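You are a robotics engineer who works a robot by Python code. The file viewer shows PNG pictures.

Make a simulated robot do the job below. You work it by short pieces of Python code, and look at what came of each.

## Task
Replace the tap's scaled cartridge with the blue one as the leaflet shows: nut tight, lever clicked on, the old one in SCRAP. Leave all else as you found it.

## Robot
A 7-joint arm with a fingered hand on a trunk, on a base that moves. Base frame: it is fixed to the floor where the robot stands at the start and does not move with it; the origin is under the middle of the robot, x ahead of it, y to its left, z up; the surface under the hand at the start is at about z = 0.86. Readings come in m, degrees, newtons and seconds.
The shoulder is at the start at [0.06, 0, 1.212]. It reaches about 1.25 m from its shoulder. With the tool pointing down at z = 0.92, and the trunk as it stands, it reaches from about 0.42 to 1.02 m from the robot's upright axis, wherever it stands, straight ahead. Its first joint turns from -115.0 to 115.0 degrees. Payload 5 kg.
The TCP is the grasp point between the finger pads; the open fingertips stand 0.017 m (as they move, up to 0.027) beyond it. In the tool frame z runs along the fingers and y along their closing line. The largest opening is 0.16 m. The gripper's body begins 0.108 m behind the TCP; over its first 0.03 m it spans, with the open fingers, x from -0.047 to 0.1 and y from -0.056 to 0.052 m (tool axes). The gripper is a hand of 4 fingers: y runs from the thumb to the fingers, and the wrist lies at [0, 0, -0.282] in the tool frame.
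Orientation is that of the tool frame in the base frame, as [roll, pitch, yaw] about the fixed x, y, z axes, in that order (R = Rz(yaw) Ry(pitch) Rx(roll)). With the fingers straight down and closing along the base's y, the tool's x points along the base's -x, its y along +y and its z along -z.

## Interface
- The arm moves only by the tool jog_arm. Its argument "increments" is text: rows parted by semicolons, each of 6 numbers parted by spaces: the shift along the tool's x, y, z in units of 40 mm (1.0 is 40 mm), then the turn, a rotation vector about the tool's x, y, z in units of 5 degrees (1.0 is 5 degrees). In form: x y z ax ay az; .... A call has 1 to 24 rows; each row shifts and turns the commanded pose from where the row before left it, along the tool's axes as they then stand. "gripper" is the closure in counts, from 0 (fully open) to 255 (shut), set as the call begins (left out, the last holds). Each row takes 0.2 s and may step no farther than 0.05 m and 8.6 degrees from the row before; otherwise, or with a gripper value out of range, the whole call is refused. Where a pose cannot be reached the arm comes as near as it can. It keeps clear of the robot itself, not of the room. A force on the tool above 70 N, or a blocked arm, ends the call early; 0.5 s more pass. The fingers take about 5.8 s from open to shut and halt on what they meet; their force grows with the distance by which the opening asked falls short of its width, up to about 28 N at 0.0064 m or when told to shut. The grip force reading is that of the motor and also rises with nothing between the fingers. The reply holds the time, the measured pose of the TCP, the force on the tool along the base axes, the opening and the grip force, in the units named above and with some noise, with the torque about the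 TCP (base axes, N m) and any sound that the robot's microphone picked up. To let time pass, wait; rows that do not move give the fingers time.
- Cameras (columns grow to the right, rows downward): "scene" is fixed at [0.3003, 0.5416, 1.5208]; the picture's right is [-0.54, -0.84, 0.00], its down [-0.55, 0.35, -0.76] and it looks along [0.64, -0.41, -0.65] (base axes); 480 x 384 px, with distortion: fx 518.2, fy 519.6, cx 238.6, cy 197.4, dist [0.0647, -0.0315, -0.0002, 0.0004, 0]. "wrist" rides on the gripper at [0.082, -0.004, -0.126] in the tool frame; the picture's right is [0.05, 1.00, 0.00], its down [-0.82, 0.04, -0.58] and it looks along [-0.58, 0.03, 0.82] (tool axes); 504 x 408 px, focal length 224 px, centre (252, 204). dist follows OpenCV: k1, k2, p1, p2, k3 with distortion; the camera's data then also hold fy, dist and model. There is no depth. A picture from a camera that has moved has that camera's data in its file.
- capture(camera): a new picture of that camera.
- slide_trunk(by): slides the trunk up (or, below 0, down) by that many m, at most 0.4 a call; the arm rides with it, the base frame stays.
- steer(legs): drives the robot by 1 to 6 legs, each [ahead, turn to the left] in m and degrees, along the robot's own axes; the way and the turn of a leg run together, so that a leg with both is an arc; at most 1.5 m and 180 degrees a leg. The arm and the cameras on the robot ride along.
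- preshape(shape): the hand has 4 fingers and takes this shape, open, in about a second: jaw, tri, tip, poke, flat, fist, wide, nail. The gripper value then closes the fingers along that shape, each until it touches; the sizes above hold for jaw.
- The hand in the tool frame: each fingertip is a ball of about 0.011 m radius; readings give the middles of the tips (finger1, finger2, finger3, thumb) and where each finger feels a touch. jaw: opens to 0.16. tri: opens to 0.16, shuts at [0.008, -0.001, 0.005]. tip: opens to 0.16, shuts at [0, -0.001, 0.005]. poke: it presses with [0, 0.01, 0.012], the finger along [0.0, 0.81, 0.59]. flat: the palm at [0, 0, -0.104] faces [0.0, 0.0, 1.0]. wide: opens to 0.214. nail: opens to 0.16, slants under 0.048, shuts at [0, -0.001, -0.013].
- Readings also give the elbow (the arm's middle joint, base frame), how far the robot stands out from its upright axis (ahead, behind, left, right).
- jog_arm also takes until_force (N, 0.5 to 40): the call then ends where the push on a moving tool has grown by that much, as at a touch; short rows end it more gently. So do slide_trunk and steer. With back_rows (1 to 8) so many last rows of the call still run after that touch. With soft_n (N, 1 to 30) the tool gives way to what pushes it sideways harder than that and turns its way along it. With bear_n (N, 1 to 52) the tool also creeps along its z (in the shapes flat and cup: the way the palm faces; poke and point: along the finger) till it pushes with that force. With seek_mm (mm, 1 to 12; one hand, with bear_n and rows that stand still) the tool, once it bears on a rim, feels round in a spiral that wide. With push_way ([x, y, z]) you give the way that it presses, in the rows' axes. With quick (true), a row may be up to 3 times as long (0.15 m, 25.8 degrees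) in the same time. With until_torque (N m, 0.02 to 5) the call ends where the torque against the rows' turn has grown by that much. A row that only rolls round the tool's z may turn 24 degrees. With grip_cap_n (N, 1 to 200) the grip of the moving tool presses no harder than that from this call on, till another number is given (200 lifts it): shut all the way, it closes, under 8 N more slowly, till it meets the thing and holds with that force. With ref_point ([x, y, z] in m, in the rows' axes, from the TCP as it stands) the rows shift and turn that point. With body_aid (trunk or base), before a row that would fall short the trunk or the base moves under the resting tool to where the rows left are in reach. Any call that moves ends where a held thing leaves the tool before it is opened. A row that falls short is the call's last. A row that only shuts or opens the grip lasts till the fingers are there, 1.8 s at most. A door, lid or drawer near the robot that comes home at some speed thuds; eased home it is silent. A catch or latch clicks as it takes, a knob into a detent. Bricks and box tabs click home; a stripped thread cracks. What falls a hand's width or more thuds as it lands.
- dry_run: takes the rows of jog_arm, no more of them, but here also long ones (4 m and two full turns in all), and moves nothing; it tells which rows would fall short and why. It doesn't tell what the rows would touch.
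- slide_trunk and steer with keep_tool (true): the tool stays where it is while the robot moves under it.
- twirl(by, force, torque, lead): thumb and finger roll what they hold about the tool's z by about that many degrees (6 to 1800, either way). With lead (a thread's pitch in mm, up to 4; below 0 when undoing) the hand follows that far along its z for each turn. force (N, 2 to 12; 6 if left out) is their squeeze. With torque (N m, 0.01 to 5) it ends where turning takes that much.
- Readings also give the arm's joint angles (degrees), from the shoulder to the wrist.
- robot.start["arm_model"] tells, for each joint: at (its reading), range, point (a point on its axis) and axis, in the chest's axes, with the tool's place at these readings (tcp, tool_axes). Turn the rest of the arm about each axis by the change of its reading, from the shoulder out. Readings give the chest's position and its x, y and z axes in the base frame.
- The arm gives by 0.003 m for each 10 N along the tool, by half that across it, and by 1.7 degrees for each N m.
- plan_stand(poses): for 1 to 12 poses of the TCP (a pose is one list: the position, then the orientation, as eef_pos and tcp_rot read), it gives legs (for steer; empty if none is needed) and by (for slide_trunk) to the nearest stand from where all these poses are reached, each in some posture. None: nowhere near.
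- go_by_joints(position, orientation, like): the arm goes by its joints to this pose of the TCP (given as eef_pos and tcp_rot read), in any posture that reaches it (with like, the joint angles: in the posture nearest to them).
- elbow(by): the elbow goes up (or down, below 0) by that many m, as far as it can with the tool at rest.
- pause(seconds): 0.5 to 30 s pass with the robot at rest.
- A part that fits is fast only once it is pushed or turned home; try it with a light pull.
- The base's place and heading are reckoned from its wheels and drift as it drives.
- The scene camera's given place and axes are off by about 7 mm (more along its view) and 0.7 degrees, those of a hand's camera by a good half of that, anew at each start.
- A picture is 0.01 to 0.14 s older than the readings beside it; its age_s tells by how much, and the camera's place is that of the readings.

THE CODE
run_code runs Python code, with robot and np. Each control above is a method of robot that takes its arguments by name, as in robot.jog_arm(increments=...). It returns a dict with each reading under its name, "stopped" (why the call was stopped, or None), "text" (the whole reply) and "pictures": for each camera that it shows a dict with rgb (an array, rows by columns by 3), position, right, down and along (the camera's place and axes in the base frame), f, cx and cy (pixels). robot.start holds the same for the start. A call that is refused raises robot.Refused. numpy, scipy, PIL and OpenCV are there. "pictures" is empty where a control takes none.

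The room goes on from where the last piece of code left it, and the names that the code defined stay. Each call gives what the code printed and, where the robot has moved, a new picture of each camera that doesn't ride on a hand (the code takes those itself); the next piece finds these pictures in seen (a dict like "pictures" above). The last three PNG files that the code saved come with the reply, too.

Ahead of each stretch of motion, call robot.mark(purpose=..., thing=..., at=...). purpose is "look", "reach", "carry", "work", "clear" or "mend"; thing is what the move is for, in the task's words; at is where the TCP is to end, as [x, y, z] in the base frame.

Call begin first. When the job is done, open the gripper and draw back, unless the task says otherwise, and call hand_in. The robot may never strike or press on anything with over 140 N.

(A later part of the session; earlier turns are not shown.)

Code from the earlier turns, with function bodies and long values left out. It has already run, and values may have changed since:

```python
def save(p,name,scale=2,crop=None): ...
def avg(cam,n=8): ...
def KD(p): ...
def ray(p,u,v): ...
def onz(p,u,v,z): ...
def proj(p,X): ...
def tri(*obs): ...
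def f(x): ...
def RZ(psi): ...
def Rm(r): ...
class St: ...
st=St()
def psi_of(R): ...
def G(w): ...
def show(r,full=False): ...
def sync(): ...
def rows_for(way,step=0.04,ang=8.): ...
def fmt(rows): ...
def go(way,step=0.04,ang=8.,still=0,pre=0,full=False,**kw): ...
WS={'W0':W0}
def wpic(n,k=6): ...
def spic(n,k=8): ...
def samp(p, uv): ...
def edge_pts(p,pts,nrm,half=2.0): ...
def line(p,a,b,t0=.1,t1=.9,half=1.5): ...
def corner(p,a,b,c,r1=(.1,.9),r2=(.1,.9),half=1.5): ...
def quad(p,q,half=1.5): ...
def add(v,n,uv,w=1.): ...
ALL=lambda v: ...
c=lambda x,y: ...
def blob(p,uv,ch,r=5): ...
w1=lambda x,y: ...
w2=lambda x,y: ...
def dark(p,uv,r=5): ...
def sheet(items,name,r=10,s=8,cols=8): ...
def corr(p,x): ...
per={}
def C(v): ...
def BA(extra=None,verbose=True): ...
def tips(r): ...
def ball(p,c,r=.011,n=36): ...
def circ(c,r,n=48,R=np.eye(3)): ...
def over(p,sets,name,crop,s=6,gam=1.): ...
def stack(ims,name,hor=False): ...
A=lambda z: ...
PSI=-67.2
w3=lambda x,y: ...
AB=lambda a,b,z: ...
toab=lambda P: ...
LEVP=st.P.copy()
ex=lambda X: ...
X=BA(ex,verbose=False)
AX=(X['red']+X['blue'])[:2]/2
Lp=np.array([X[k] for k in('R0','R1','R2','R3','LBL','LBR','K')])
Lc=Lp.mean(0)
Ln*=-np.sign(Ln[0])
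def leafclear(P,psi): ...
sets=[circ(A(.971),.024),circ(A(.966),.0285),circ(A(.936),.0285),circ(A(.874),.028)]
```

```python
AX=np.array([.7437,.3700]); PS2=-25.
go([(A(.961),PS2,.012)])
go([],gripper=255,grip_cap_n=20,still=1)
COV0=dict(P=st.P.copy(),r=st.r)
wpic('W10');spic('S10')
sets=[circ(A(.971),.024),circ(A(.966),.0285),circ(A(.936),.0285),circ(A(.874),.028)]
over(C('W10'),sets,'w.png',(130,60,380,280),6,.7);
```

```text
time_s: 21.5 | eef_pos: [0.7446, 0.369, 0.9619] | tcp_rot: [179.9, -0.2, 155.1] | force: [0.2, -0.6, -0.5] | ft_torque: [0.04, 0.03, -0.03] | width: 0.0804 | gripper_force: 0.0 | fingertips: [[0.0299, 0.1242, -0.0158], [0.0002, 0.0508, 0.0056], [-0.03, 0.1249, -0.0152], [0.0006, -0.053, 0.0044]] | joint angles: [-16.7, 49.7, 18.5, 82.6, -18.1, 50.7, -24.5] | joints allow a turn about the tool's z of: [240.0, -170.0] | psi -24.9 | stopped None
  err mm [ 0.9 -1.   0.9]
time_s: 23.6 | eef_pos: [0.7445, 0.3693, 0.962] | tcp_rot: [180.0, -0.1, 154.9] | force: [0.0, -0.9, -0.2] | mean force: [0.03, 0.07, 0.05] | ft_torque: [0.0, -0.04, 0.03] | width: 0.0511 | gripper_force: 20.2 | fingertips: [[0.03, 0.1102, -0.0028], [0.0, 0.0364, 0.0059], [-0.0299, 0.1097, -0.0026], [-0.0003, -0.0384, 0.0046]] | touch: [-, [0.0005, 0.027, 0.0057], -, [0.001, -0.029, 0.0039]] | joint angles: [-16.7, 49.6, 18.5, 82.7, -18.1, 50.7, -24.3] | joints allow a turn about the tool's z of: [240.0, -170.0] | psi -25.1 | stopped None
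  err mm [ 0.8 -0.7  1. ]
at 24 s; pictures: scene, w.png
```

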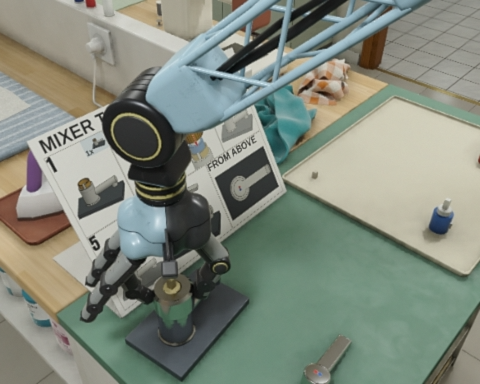

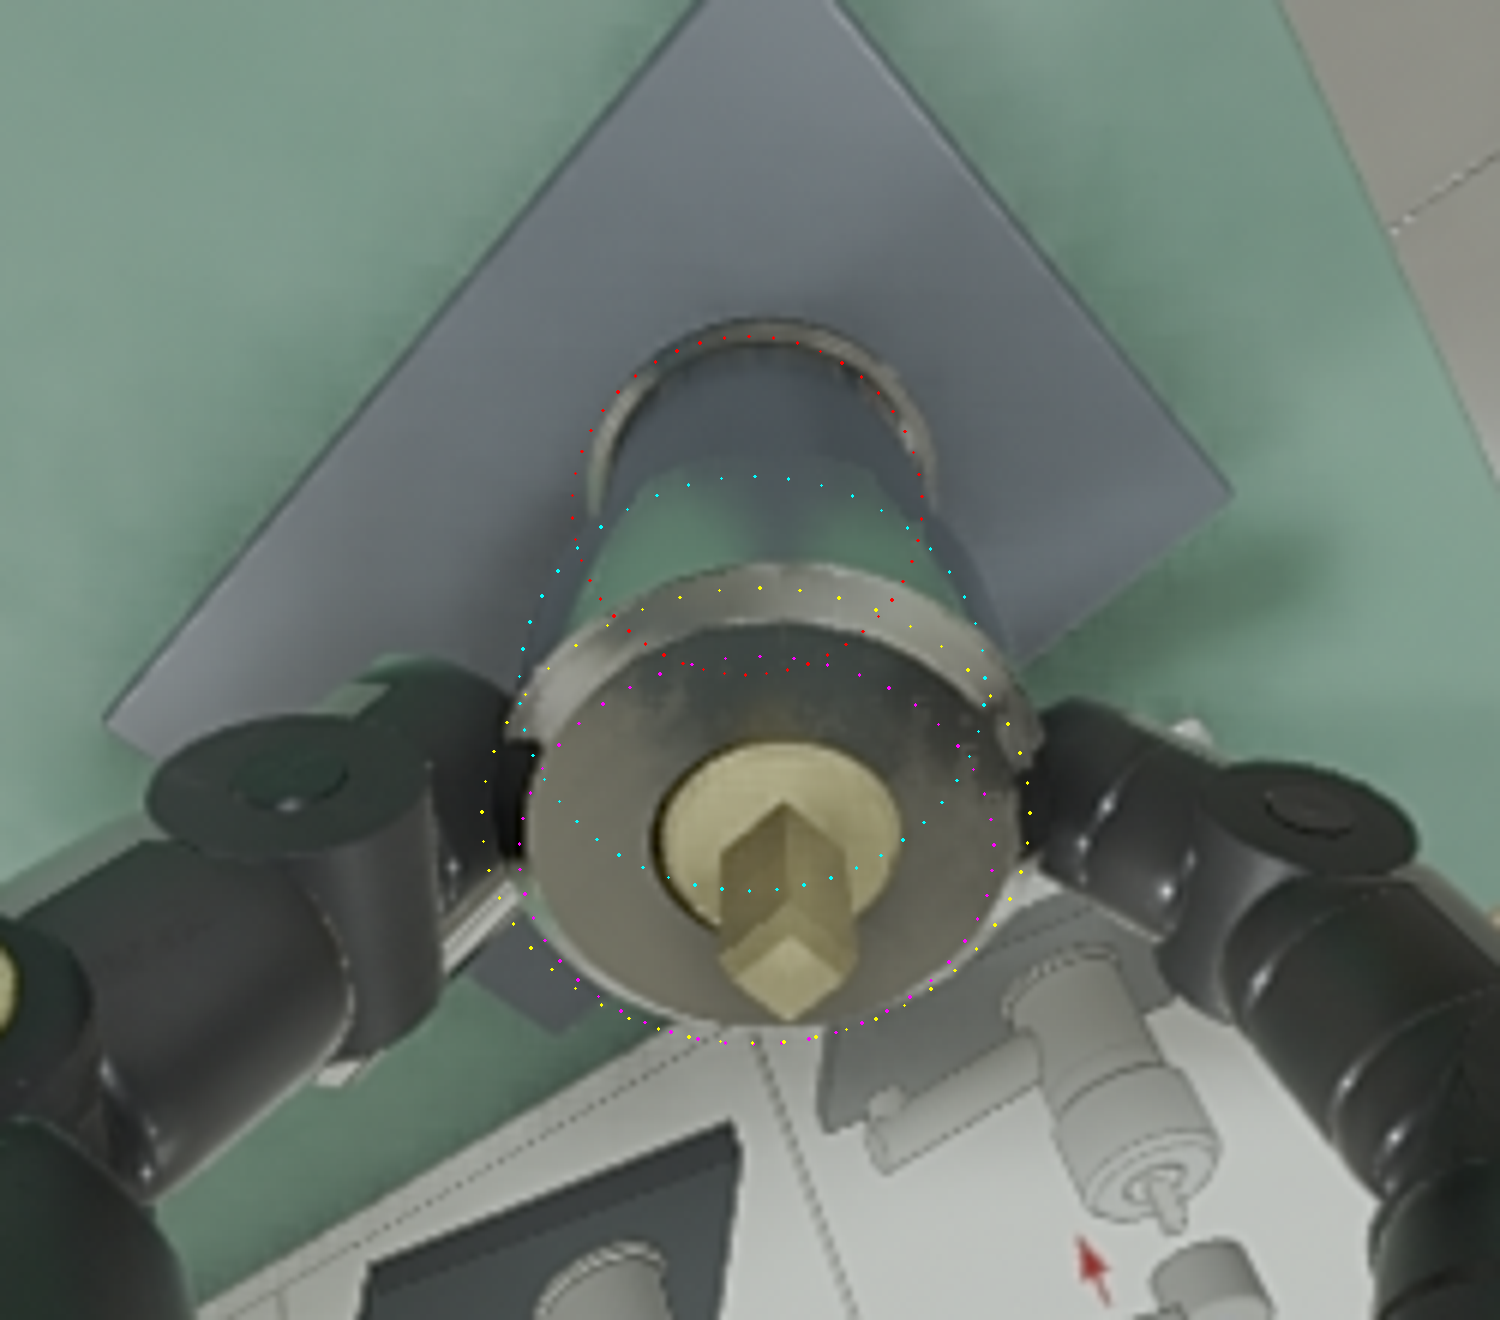

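```python
w9=lambda x,y:(205+x/8,90+y/8)
add('W9','Pc',w9(87,881),.7);add('W9','Pd',w9(660,905),.7);add('W9','stem',w9(421,643),.7)
add('S6','stem',(135+36,255+22.2),.5)
for n,xy in dict(Pa=(1236,492),Pc=(103,722),Pd=(558,1034),K=(734,1121),stem=(789,978)).items(): add('W10',n,w3(*xy),.7)
for v in('W9','W10','W3'):
    for n in('Pa','Pb','LBL','K','R0','R1','R2','R3','LBR','lred','small'):
        pass
items=[(v,n,proj(C(v),X[n])[0]) for v in('W9','W10','W3') for n in('Pa','Pb','LBL','K','R0','R1','LBR','small')]
sheet(items,'c.png'); print([(v,n,np.round(uv,1).tolist()) for v,n,uv in items])
X=BA(ex)
print({k:np.round(v*1000,1).tolist() for k,v in per.items()})
```

```text
[('W9', 'Pa', [308.4, 76.6]), ('W9', 'Pb', [207.5, 71.0]), ('W9', 'LBL', [332.6, 105.0]), ('W9', 'K', [314.4, 199.7]), ('W9', 'R0', [285.6, 263.4]), ('W9', 'R1', [269.7, 304.6]), ('W9', 'LBR', [263.5, 300.9]), ('W9', 'small', [251.7, 318.7]), ('W10', 'Pa', [333.2, 144.8]), ('W10', 'Pb', [255.2, 49.3]), ('W10', 'LBL', [326.9, 181.2]), ('W10', 'K', [250.4, 248.9]), ('W10', 'R0', [173.2, 286.6]), ('W10', 'R1', [121.2, 316.0]), ('W10', 'LBR', [115.8, 307.2]), ('W10', 'small', [85.4, 319.0]), ('W3', 'Pa', [312.5, 81.6]), ('W3', 'Pb', [201.9, 75.6]), ('W3', 'LBL', [338.4, 111.8]), ('W3', 'K', [318.0, 212.1]), ('W3', 'R0', [286.8, 276.4]), ('W3', 'R1', [270.1, 317.3]), ('W3', 'LBR', [263.6, 312.8]), ('W3', 'small', [251.4, 330.5])]
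{'W': array([-0.0055, -0.0013,  0.0009, -0.0033,  0.0012, -0.0003]), 'S': array([ 0.0026, -0.003 , -0.0153,  0.0101, -0.0042, -0.008 ])} 
sd [0.0011 0.0013 0.0014 0.0028 0.0027 0.0023 0.0029 0.0034 0.0029 0.0035
 0.0032 0.0032]
K [0.8598 0.3174 0.8844] [0.0009 0.0008 0.0016] ('W1', [-0.0, -0.1]) ('W2', [-0.1, 0.1]) ('W3', [0.3, -0.2]) ('W10', [0.1, 0.1])
LBL [0.814  0.4303 0.8609] [0.0011 0.0009 0.001 ] ('W2', [0.1, -0.0]) ('S0', [0.7, -0.2]) ('W3', [-0.1, -0.1])
LBR [0.9305 0.0254 0.8614] [0.0011 0.0011 0.0014] ('W2', [-0.0, 0.0]) ('W1', [0.1, -0.0]) ('W0', [-0.1, -0.1]) ('S0', [-0.1, -0.1])
Pa [0.7686 0.4426 0.8709] [0.0009 0.0009 0.0015] ('S0', [-0.2, -0.0]) ('W2', [-0.0, 0.3]) ('W3', [-0.3, -0.3]) ('W10', [-0.0, 0.1])
Pb [0.6682 0.4001 0.871 ] [0.0009 0.001  0.0015] ('S0', [0.0, 0.2]) ('W2', [0.1, 0.3]) ('W3', [0.1, -0.2])
Pc [0.7343 0.2446 0.8709] [0.0007 0.0009 0.0015] ('S0', [0.1, -0.3]) ('W1', [-0.1, -0.2]) ('W2', [0.3, -0.2]) ('W3', [0.4, 0.1]) ('W9', [-0.3, 0.1]) ('W10', [0.0, -0.0])
Pd [0.8345 0.2866 0.8709] [0.0008 0.0008 0.0015] ('S0', [-0.1, 0.2]) ('W1', [0.5, 0.1]) ('W2', [-0.6, 0.1]) ('W3', [0.0, -0.2]) ('W9', [-0.3, 0.1]) ('W10', [-0.1, 0.4])
R0 [0.8974 0.1752 0.8786] [0.0009 0.001  0.0016] ('S0', [-0.0, -0.0]) ('W0', [0.2, -0.1]) ('W1', [-0.2, 0.2]) ('W2', [0.1, -0.1])
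R1 [0.9355 0.0435 0.8785] [0.0011 0.0011 0.0016] ('S0', [-0.1, -0.1]) ('W0', [-0.0, -0.1]) ('W1', [0.0, -0.1]) ('W2', [-0.1, 0.0])
R2 [0.978  0.0556 0.9554] [0.0011 0.0011 0.0015] ('S0', [-0.0, 0.1]) ('W0', [-0.1, 0.1]) ('W1', [0.1, 0.0]) ('W2', [-0.1, 0.0])
R3 [0.9401 0.1869 0.9558] [0.0009 0.001  0.0015] ('S0', [0.2, -0.0]) ('W0', [0.0, 0.0]) ('W2', [0.1, -0.1])
blue [0.7365 0.3695 1.0034] [0.0008 0.0009 0.0016] ('S0', [-0.2, -0.1]) ('W2', [0.0, -0.0]) ('W3', [-0.1, 0.0])
lred [0.9327 0.1385 0.9198] [0.0011 0.001  0.0016] ('S0', [0.0, 0.0]) ('W0', [-0.0, 0.0]) ('W1', [0.1, 0.0]) ('W2', [-0.1, -0.0])
red [0.7424 0.3721 1.0034] [0.0008 0.0009 0.0016] ('S0', [0.3, 0.1]) ('W2', [-0.0, -0.0]) ('W3', [0.1, -0.0])
small [ 0.9381 -0.0524  0.8638] [0.0019 0.0017 0.0024] ('S0', [-0.0, -0.0]) ('W0', [-0.0, 0.2]) ('W1', [-0.1, 0.1]) ('W2', [-0.1, -0.3])
stem [0.7395 0.371  0.9932] [0.0009 0.0008 0.0019] ('W9', [0.0, -0.0]) ('S6', [-0.3, -0.1]) ('W10', [-0.1, -0.0])
tip [0.7766 0.2835 0.9995] [0.0009 0.0009 0.0017] ('W1', [0.1, 0.0]) ('W2', [-0.0, 0.0]) ('S0', [0.0, 0.1])
{'W0': [0.0, -0.0, -0.0, 0.1, 0.1, -0.0], 'W1': [0.1, -0.0, -0.1, 0.1, 0.7, 0.0], 'W2': [-0.0, 0.1, 0.3, -0.6, -0.4, 0.3], 'W3': [0.2, -0.7, -0.1, 1.6, 0.5, -0.3], 'W10': [-0.1, 0.2, -0.0, -0.6, -0.1, -0.0], 'W9': [-0.2, 0.0, -0.0, -0.1, -0.7, -0.0]}
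at 24 s; pictures: c.png
```

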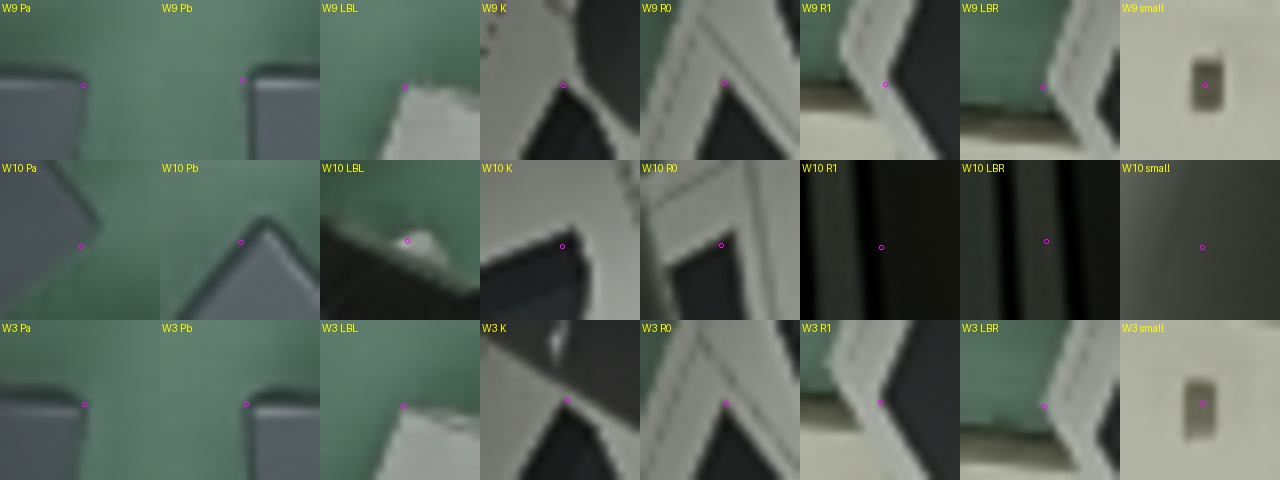

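```python
add('W10','Pb',(245+(266-160)/8,39+(224-160)/8),.5); add('W10','R0',(163+(736-640)/8,276+(229-160)/8),.7)
add('W9','Pa',(298+89/8,66+84/8),.5);add('W9','Pb',(197+(248-160)/8,61+80/8),.5);add('W9','LBL',(322+(408-320)/8,95+84/8),.5);add('W9','K',(304+(563-480)/8,189+80/8),.5);add('W9','R0',(275+(725-640)/8,253+80/8),.5);add('W9','small',dark(WS['W9'],(252,318.7)),.5)
robot.mark(purpose='carry',thing='cover',at=[.63,.06,.886])
P=st.P.copy()
go([(P+[0,0,.012],PS2,.004),(P+[0,0,.066],PS2,.012)],until_force=18,still=1)
wpic('W11');spic('S11')
stack([over(C('W11'),[],None,(190,60,330,250),6,.7),over(C('S11'),[],None,(120,200,240,360),7,.7)],'w.png',True)
```

```text
time_s: 26.9 | eef_pos: [0.7426, 0.369, 1.0266] | tcp_rot: [180.0, -0.1, 154.9] | force: [0.2, -0.4, -0.1] | ft_torque: [0.02, 0.03, 0.0] | width: 0.0509 | gripper_force: 19.9 | fingertips: [[0.0301, 0.0954, 0.0044], [0.0, 0.0364, 0.0059], [-0.03, 0.097, 0.0043], [-0.0003, -0.0384, 0.0046]] | touch: [-, [0.0, 0.0276, 0.0065], -, [0.0001, -0.0285, 0.0041]] | joint angles: [-16.2, 45.3, 19.6, 81.8, -16.6, 55.8, -25.2] | joints allow a turn about the tool's z of: [240.0, -170.0] | psi -25.1 | stopped None
  err mm [-1.1 -1.  -0.4]
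at 27 s; pictures: scene, w.png
```

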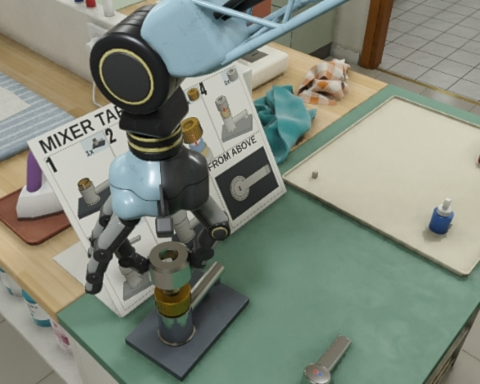

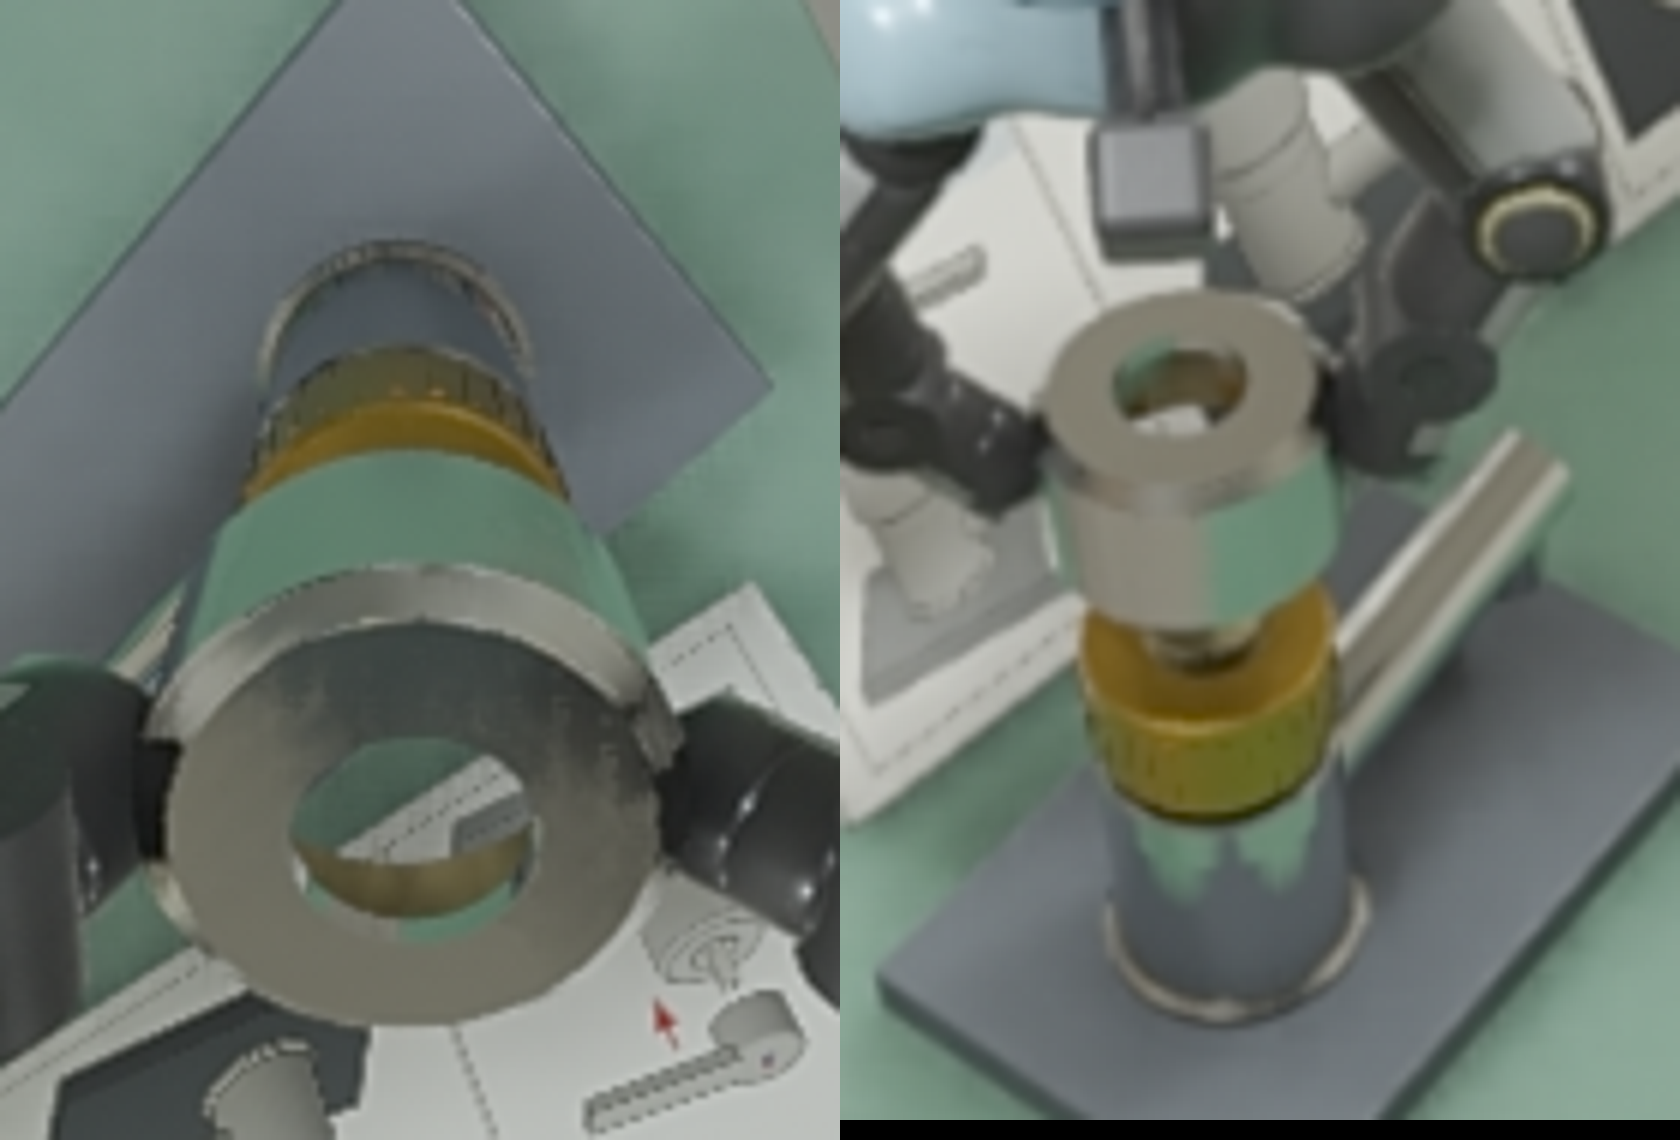

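```python
CP=np.array([.64,.05,0])
robot.mark(purpose='carry',thing='cover',at=[.64,.05,.886])
go([([.733,.335,1.035],PS2),([.69,.2,1.01],PS2),([.652,.085,.95],PS2),(CP+[0,0,.915],PS2,.03),(CP+[0,0,.895],PS2,.02)])
go([(CP+[0,0,.88],PS2,.002)],until_force=3)
wpic('W12');spic('S12')
X=BA(ex,verbose=False)
```

```text
time_s: 29.8 | eef_pos: [0.6414, 0.0526, 0.8943] | tcp_rot: [180.0, -0.1, 154.9] | force: [0.4, 0.4, 0.1] | ft_torque: [0.03, -0.02, 0.0] | width: 0.0509 | gripper_force: 20.0 | fingertips: [[0.0301, 0.0954, 0.0044], [0.0, 0.0364, 0.0059], [-0.03, 0.097, 0.0043], [-0.0003, -0.0384, 0.0046]] | touch: [-, [0.0006, 0.0277, 0.0059], -, [-0.0004, -0.0289, 0.0038]] | joint angles: [6.8, 39.8, 14.5, 115.8, -20.6, 26.9, -41.9] | joints allow a turn about the tool's z of: [290.0, -170.0] | psi -25.1 | stopped None
  err mm [ 1.4  2.6 -0.7]
time_s: 32.1 | eef_pos: [0.6388, 0.0509, 0.8818] | tcp_rot: [179.9, -0.1, 154.9] | force: [-0.5, -0.4, 1.5] | ft_torque: [0.05, -0.02, 0.04] | width: 0.0509 | gripper_force: 20.1 | fingertips: [[0.0301, 0.0954, 0.0044], [0.0, 0.0364, 0.0059], [-0.03, 0.097, 0.0043], [-0.0003, -0.0384, 0.0046]] | touch: [-, [0.0002, 0.0281, 0.006], -, [0.0004, -0.0287, 0.0036]] | joint angles: [6.4, 40.9, 13.9, 115.9, -21.1, 25.6, -41.5] | joints allow a turn about the tool's z of: [290.0, -170.0] | stopped in row 8: the force on the tool changed by as much as was asked; the commanded pose now lies on the row's line, as far along as the tool got | psi -25.1 | stopped stopped in row 8: the force on the tool changed by as much as was asked; the commanded pose now lies on the row's line, as far along as the tool got
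{'W': array([-0.005 , -0.0016,  0.0008, -0.0036,  0.0001, -0.0004]), 'S': array([ 0.0013, -0.0031, -0.0147,  0.0098, -0.0029, -0.0083])} 
sd [0.001  0.0013 0.0014 0.0028 0.0025 0.0022 0.0028 0.0034 0.0028 0.0035
 0.003  0.0032]
K [0.8598 0.3175 0.8843] [0.0009 0.0008 0.0017]
LBL [0.8142 0.4302 0.8609] [0.0011 0.0008 0.001 ]
LBR [0.9304 0.0253 0.8613] [0.0011 0.0011 0.0013]
Pa [0.7687 0.4427 0.8708] [0.0009 0.0009 0.0015]
Pb [0.6685 0.4    0.8709] [0.0009 0.0009 0.0015]
Pc [0.7343 0.2447 0.8708] [0.0007 0.0009 0.0015]
Pd [0.8345 0.2867 0.8708] [0.0008 0.0008 0.0015]
R0 [0.8974 0.1752 0.8782] [0.0008 0.001  0.0015]
R1 [0.9354 0.0434 0.8784] [0.001  0.0011 0.0016]
R2 [0.978  0.0556 0.9552] [0.001  0.0011 0.0015]
R3 [0.9401 0.187  0.9555] [0.0009 0.001  0.0015]
blue [0.7367 0.3696 1.0033] [0.0008 0.0008 0.0016]
lred [0.9327 0.1385 0.9195] [0.0011 0.001  0.0016]
red [0.7427 0.3722 1.0033] [0.0008 0.0008 0.0016]
small [ 0.938  -0.0524  0.8638] [0.0016 0.0016 0.0021]
stem [0.7397 0.3713 0.9928] [0.0009 0.0008 0.0018]
tip [0.7767 0.2837 0.9994] [0.0009 0.0008 0.0017]
at 32 s; pictures: scene
```

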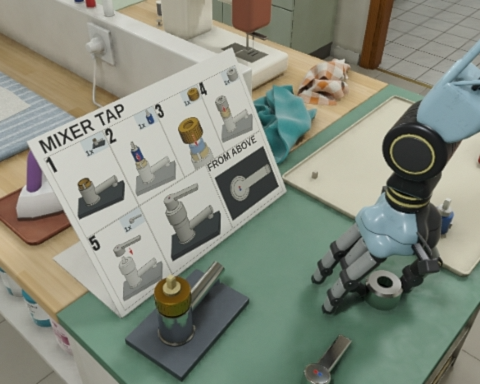

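```python
COVP=st.P.copy(); AX=np.array([.7400,.3710])
sets=[circ(A(.964),.025),circ(A(.940),.025),circ(A(.971),.012),circ(A(.874),.028)]
stack([over(C('W11'),sets,None,(215,85,305,185),10,.7),over(C('S12'),sets,None,(135,255,215,355),10,.7)],'w.png',True)
save(WS['W12'],'w2.png',2.5)
```

```text
at 32 s; pictures: w.png, w2.png
```

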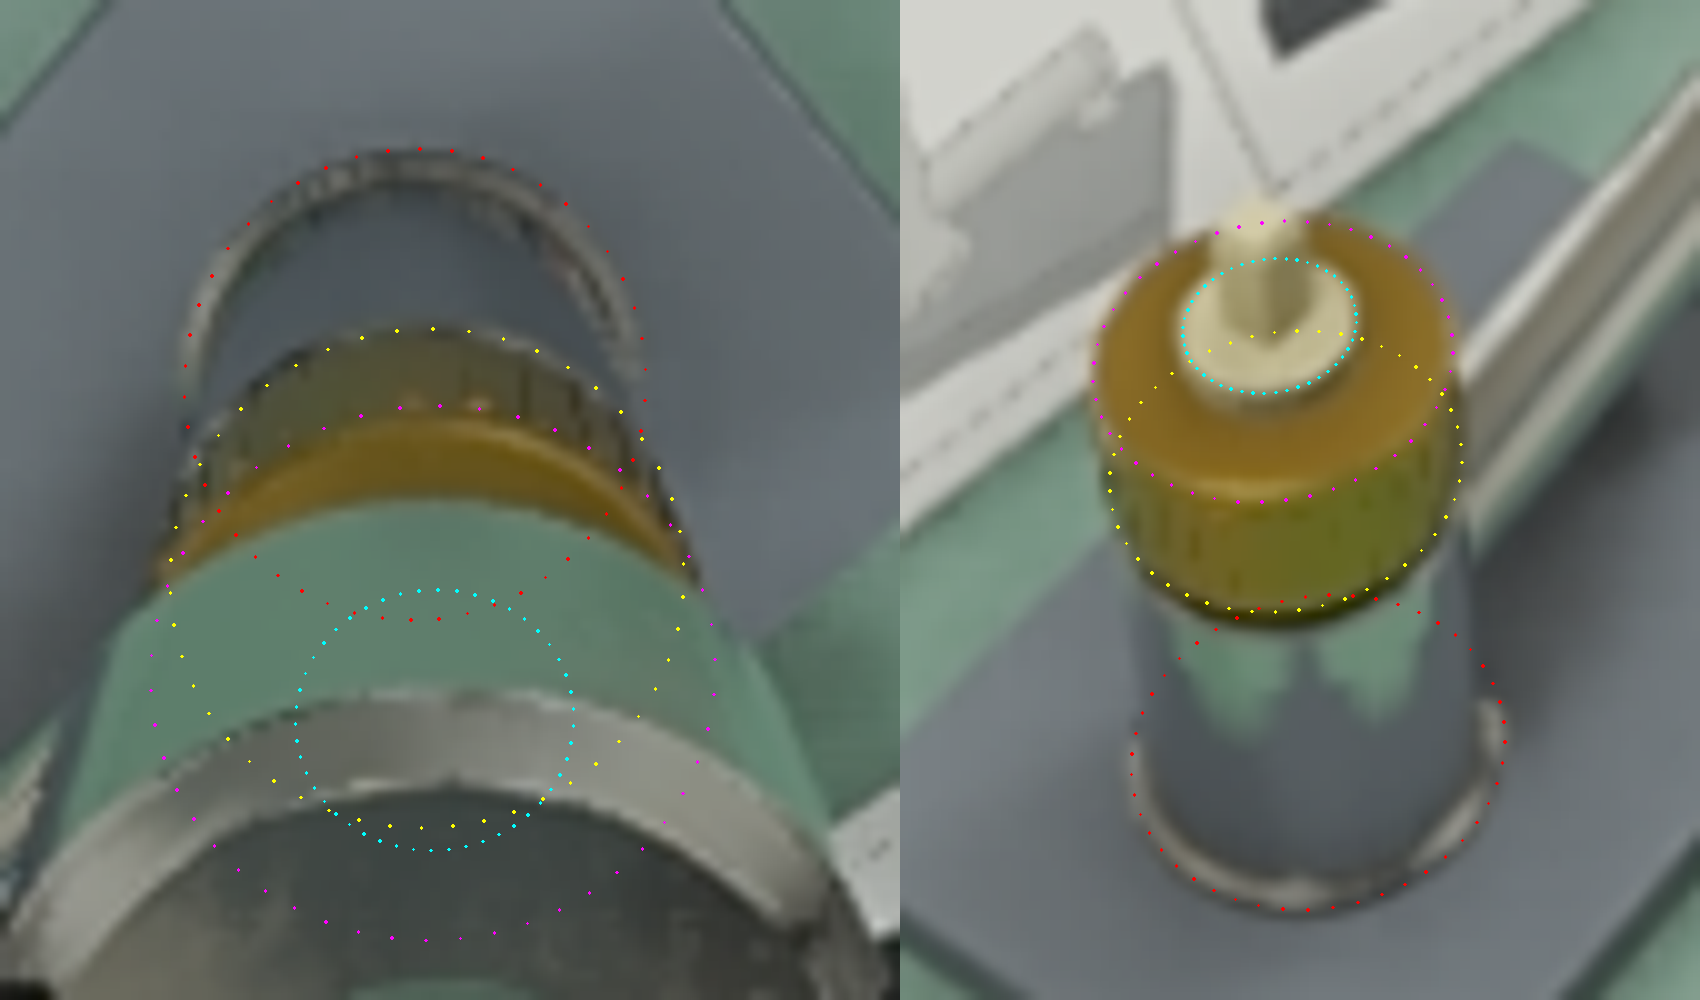

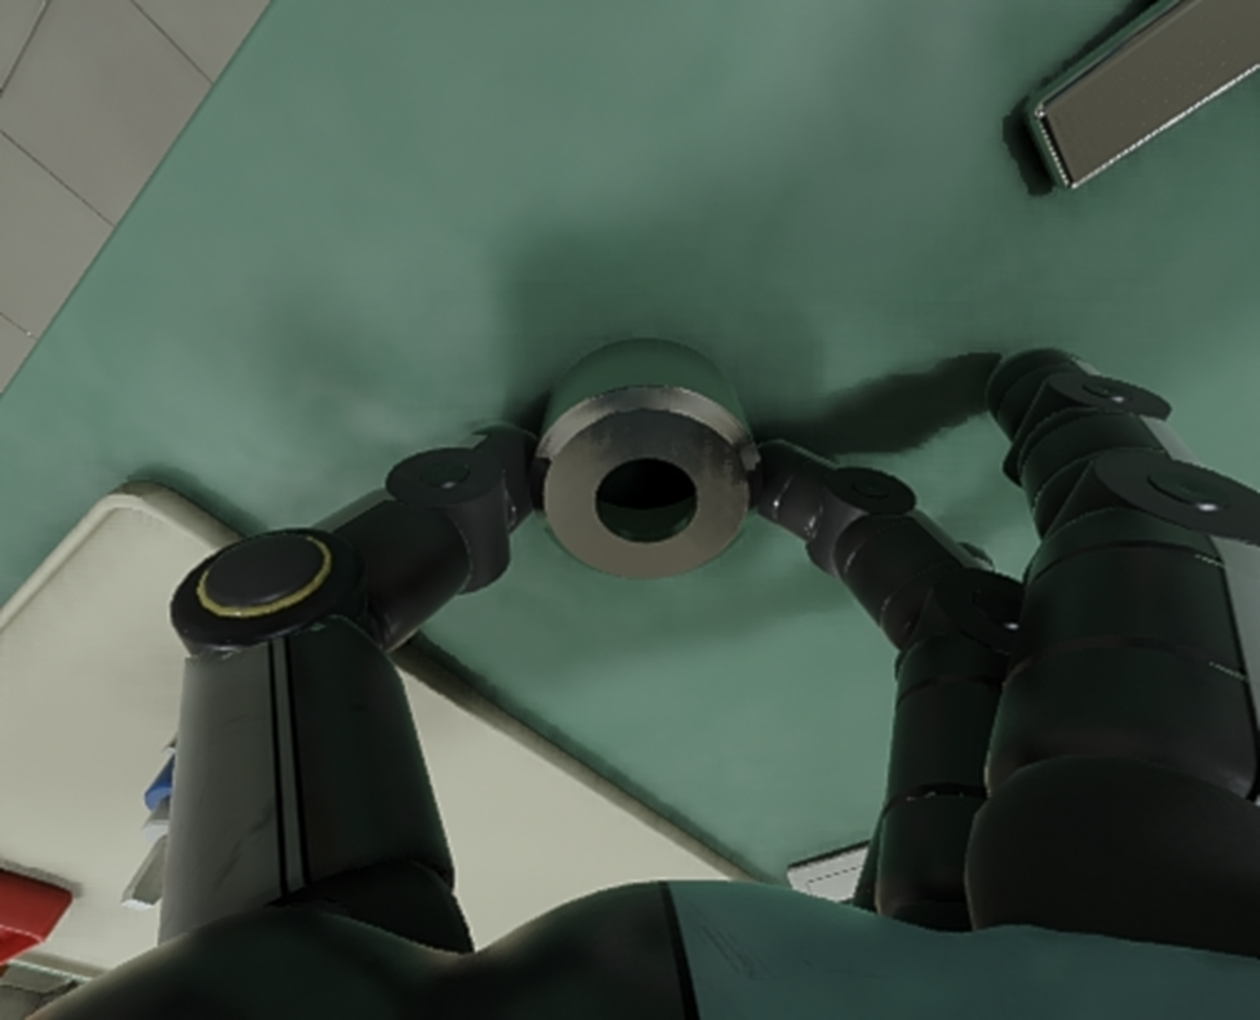

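```python
robot.mark(purpose='clear',thing='cover',at=(COVP+[0,0,.05]).tolist())
go([(COVP+[0,0,.002],PS2)],gripper=G(.078),still=3)
wpic('W13')
robot.mark(purpose='reach',thing='nut',at=A(.96).tolist())
go([(COVP+[0,0,.05],PS2,.025),([.665,.13,.985],PS2),([.71,.28,1.03],-33),(A(1.022),-40),(A(.9595),-40,.02)],still=1)
wpic('W14');spic('S14')
sets=[circ(A(.9645),.0255),circ(A(.940),.0255),circ(A(.971),.012),circ(A(.874),.028)]
over(C('W14'),sets,'w.png',(160,90,360,260),7,.7);
```

```text
time_s: 33.4 | eef_pos: [0.6408, 0.0511, 0.8824] | tcp_rot: [180.0, -0.1, 154.9] | force: [0.1, -0.3, -0.3] | mean force: [-0.11, 0.25, -0.16] | ft_torque: [-0.01, -0.04, 0.03] | width: 0.0759 | gripper_force: 0.1 | fingertips: [[0.0297, 0.116, -0.0079], [0.0, 0.0487, 0.0062], [-0.0297, 0.1162, -0.0082], [-0.0006, -0.051, 0.0043]] | joint angles: [6.3, 40.8, 13.9, 115.8, -21.0, 25.8, -41.5] | joints allow a turn about the tool's z of: [290.0, -170.0] | psi -25.1 | stopped None
  err mm [ 2.   0.2 -1.4]
time_s: 37.5 | eef_pos: [0.7396, 0.3725, 0.9584] | tcp_rot: [179.9, 0.1, 140.3] | force: [-0.2, 0.2, -0.3] | ft_torque: [-0.03, 0.0, -0.02] | width: 0.0771 | gripper_force: 0.1 | fingertips: [[0.03, 0.1252, -0.0154], [0.0, 0.0487, 0.0062], [-0.0299, 0.122, -0.0116], [-0.0006, -0.051, 0.0043]] | joint angles: [-19.7, 49.0, 14.2, 83.3, -14.3, 49.3, -11.8] | joints allow a turn about the tool's z of: [230.0, -190.0] | psi -39.7 | stopped None
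  err mm [-0.4  1.5 -1.1]
at 37 s; pictures: scene, w.png
```

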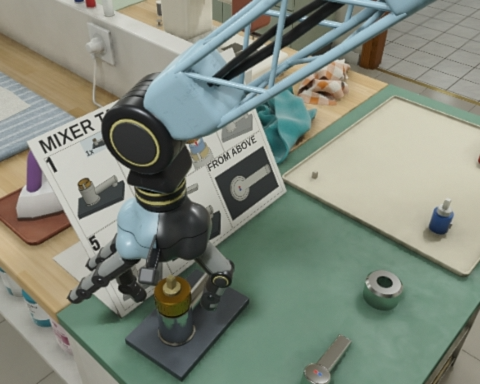

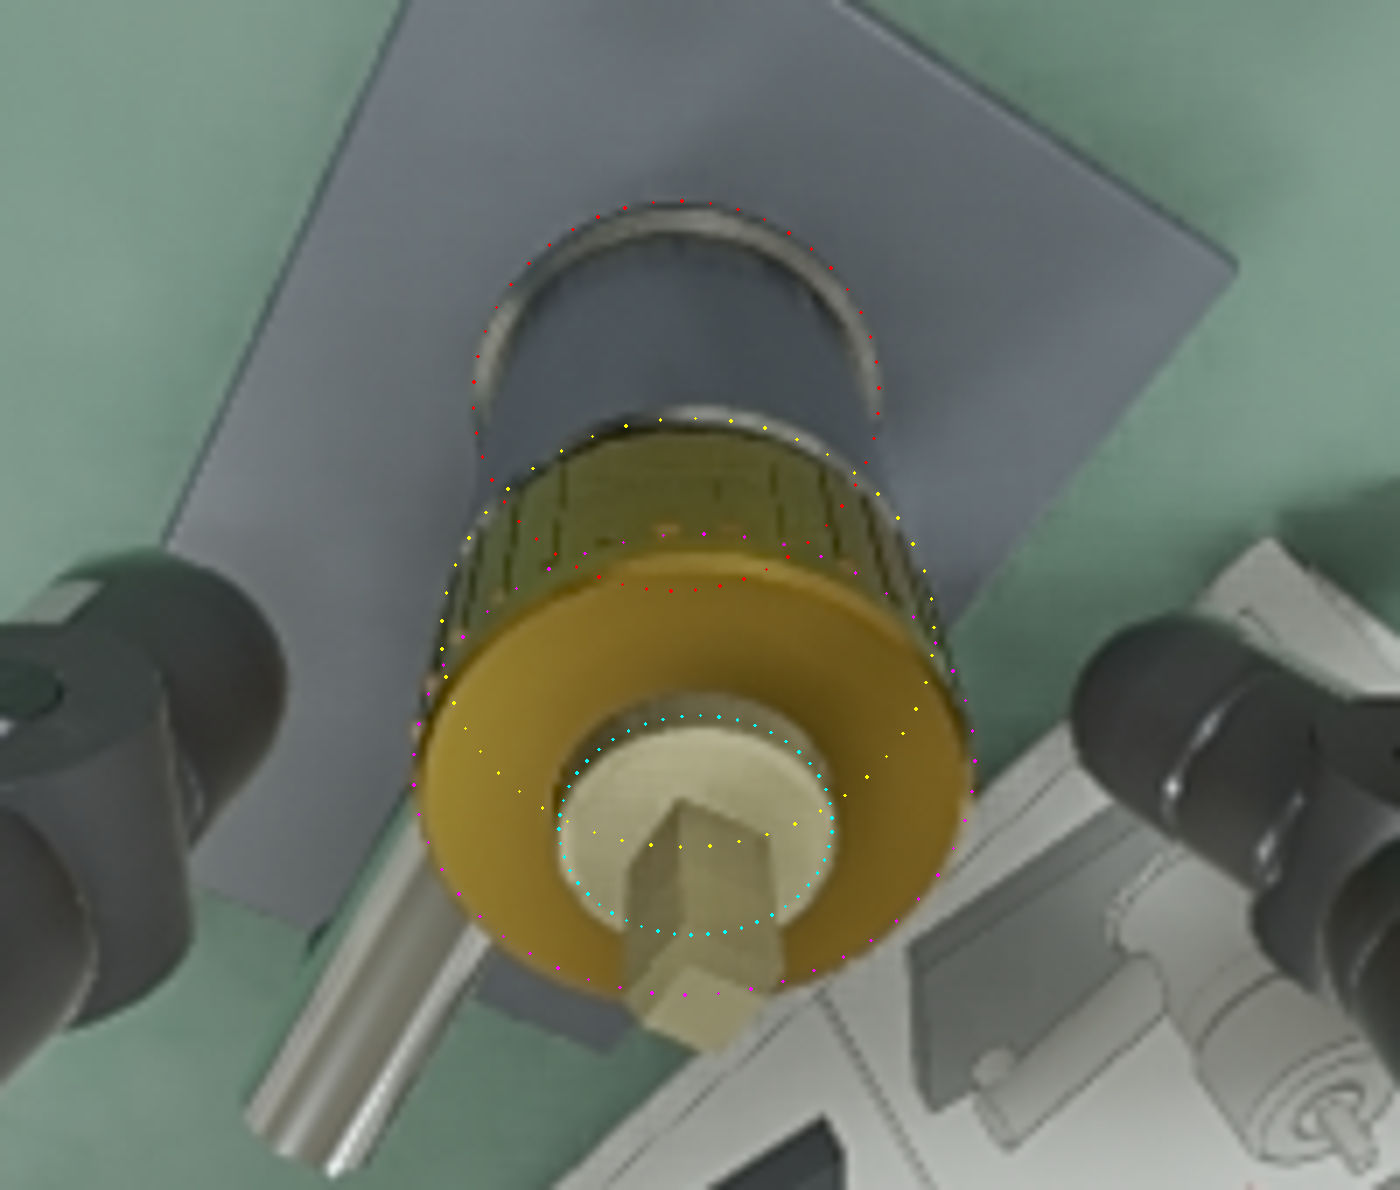

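```python
st.P=st.P+[0,.001,-.0012]
go([(A(.9595),-40)],gripper=255,grip_cap_n=200,still=7)
NUT0=wpic('W15');spic('S15')
robot.mark(purpose='work',thing='nut',at=A(.9595).tolist())
go([(A(.9596),-22)],ang=3,until_torque=1.3,still=0)
wpic('W16');spic('S16')
stack([over(C(v),[circ(A(.966),.0245),circ(A(.874),.028),np.array([X['P'+k] for k in 'abcd'])],None,(170,90,350,260),5,.7) for v in('W15','W16')],'w.png',True)
```

```text
time_s: 40.2 | eef_pos: [0.7391, 0.3711, 0.9588] | tcp_rot: [179.9, 0.1, 140.2] | force: [1.7, 1.0, -0.4] | mean force: [0.37, 0.2, 0.1] | ft_torque: [0.06, -0.03, -0.05] | width: 0.0434 | gripper_force: 28.4 | fingertips: [[0.0297, 0.1013, 0.0023], [0.0006, 0.0325, 0.0066], [-0.0295, 0.0988, 0.0035], [-0.0005, -0.033, 0.0045]] | touch: [-, [0.0009, 0.0266, 0.0051], -, [-0.0005, -0.023, 0.004]] | joint angles: [-19.5, 48.8, 14.2, 83.6, -14.2, 49.2, -11.8] | joints allow a turn about the tool's z of: [230.0, -190.0] | psi -39.8 | stopped None
  err mm [-0.9  0.1 -0.7]
time_s: 41.9 | eef_pos: [0.7394, 0.3708, 0.9592] | tcp_rot: [179.8, 0.2, 158.5] | force: [2.0, 2.4, -3.2] | ft_torque: [0.07, -0.03, -0.04] | width: 0.0427 | gripper_force: 27.7 | fingertips: [[0.0299, 0.0952, 0.0044], [0.0006, 0.0325, 0.0066], [-0.0299, 0.0951, 0.0053], [-0.0005, -0.033, 0.0045]] | touch: [-, [0.0006, 0.0263, 0.0065], -, [-0.0009, -0.0239, 0.0038]] | joint angles: [-16.8, 49.3, 18.4, 83.7, -18.3, 49.7, -27.3] | joints allow a turn about the tool's z of: [250.0, -170.0] | psi -21.5 | stopped None
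  err mm [-0.6 -0.2 -0.4]
at 42 s; pictures: scene, w.png
```

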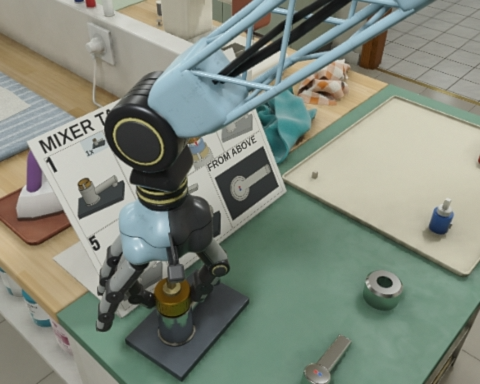

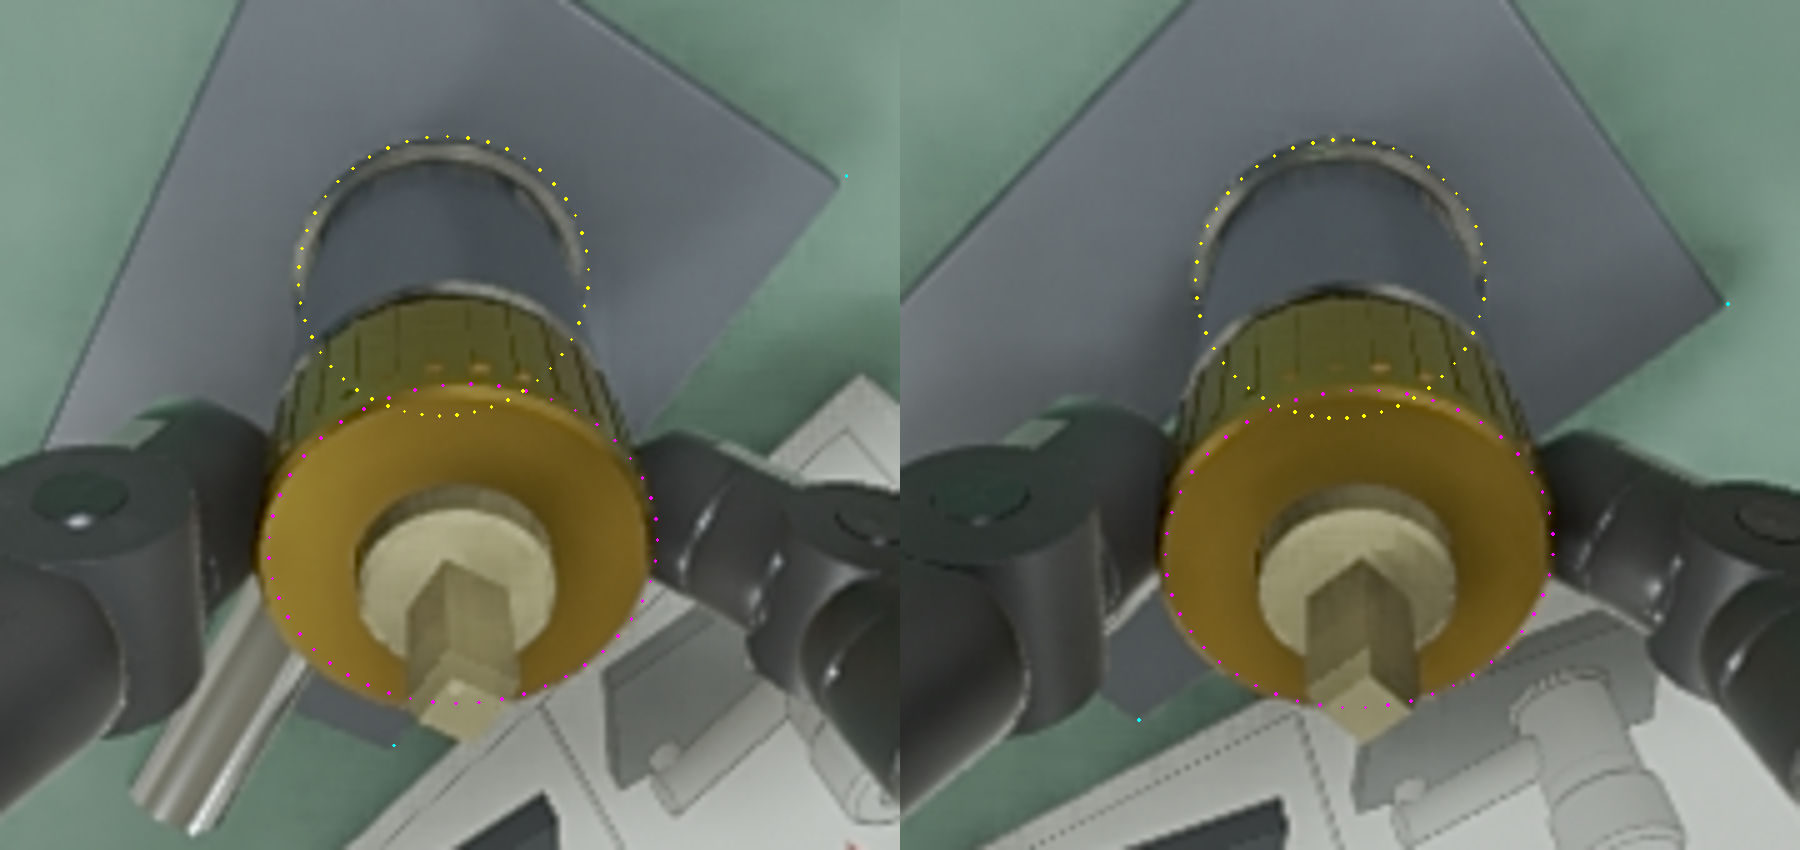

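```python
r=robot.twirl(by=-900,lead=-2,force=7);show(r,True);sync()
wpic('W17');spic('S17')
stack([over(C('W17'),[circ(A(.966),.0245),circ(A(.874),.028)],None,(170,90,350,260),5,.7),over(C('S17'),[],None,(130,245,220,355),8,.7)],'w.png',True)
```

```text
time_s: 111.9
eef_pos: [0.7415, 0.3722, 0.9649]
tcp_rot: [179.6, -0.3, 158.6]
force: [0.3, 1.0, -0.6]
mean force: [-0.18, -0.2, -0.04]
ft_torque: [0.0, -0.01, -0.02]
width: 0.0546
gripper_force: 0.1
shape: tip
fingertips: [[0.0303, 0.1207, -0.0119], [0.0004, 0.0376, 0.0069], [-0.0295, 0.1168, -0.0086], [0.0, -0.0412, 0.0046]]
joint angles: [-20.1, 48.6, 13.1, 83.0, -12.1, 49.8, -31.8]
elbow: [0.4349, 0.1464, 1.5127]
trunk travel left (down, up): [-0.567, 0.423]
robot x, y, heading: [0.0018, 0.0008, 0.0]
stands out: [0.827, 0.31, 0.513, 0.35]
chest position: [0.0001, 0.0002, 1.2113]
chest axes: [[1.0, 0.0, -0.0001], [0.0, 1.0, -0.0002], [0.0001, 0.0002, 1.0]]
fingers rolled: -900.0
strokes: 7
at 112 s; pictures: scene, w.png
```

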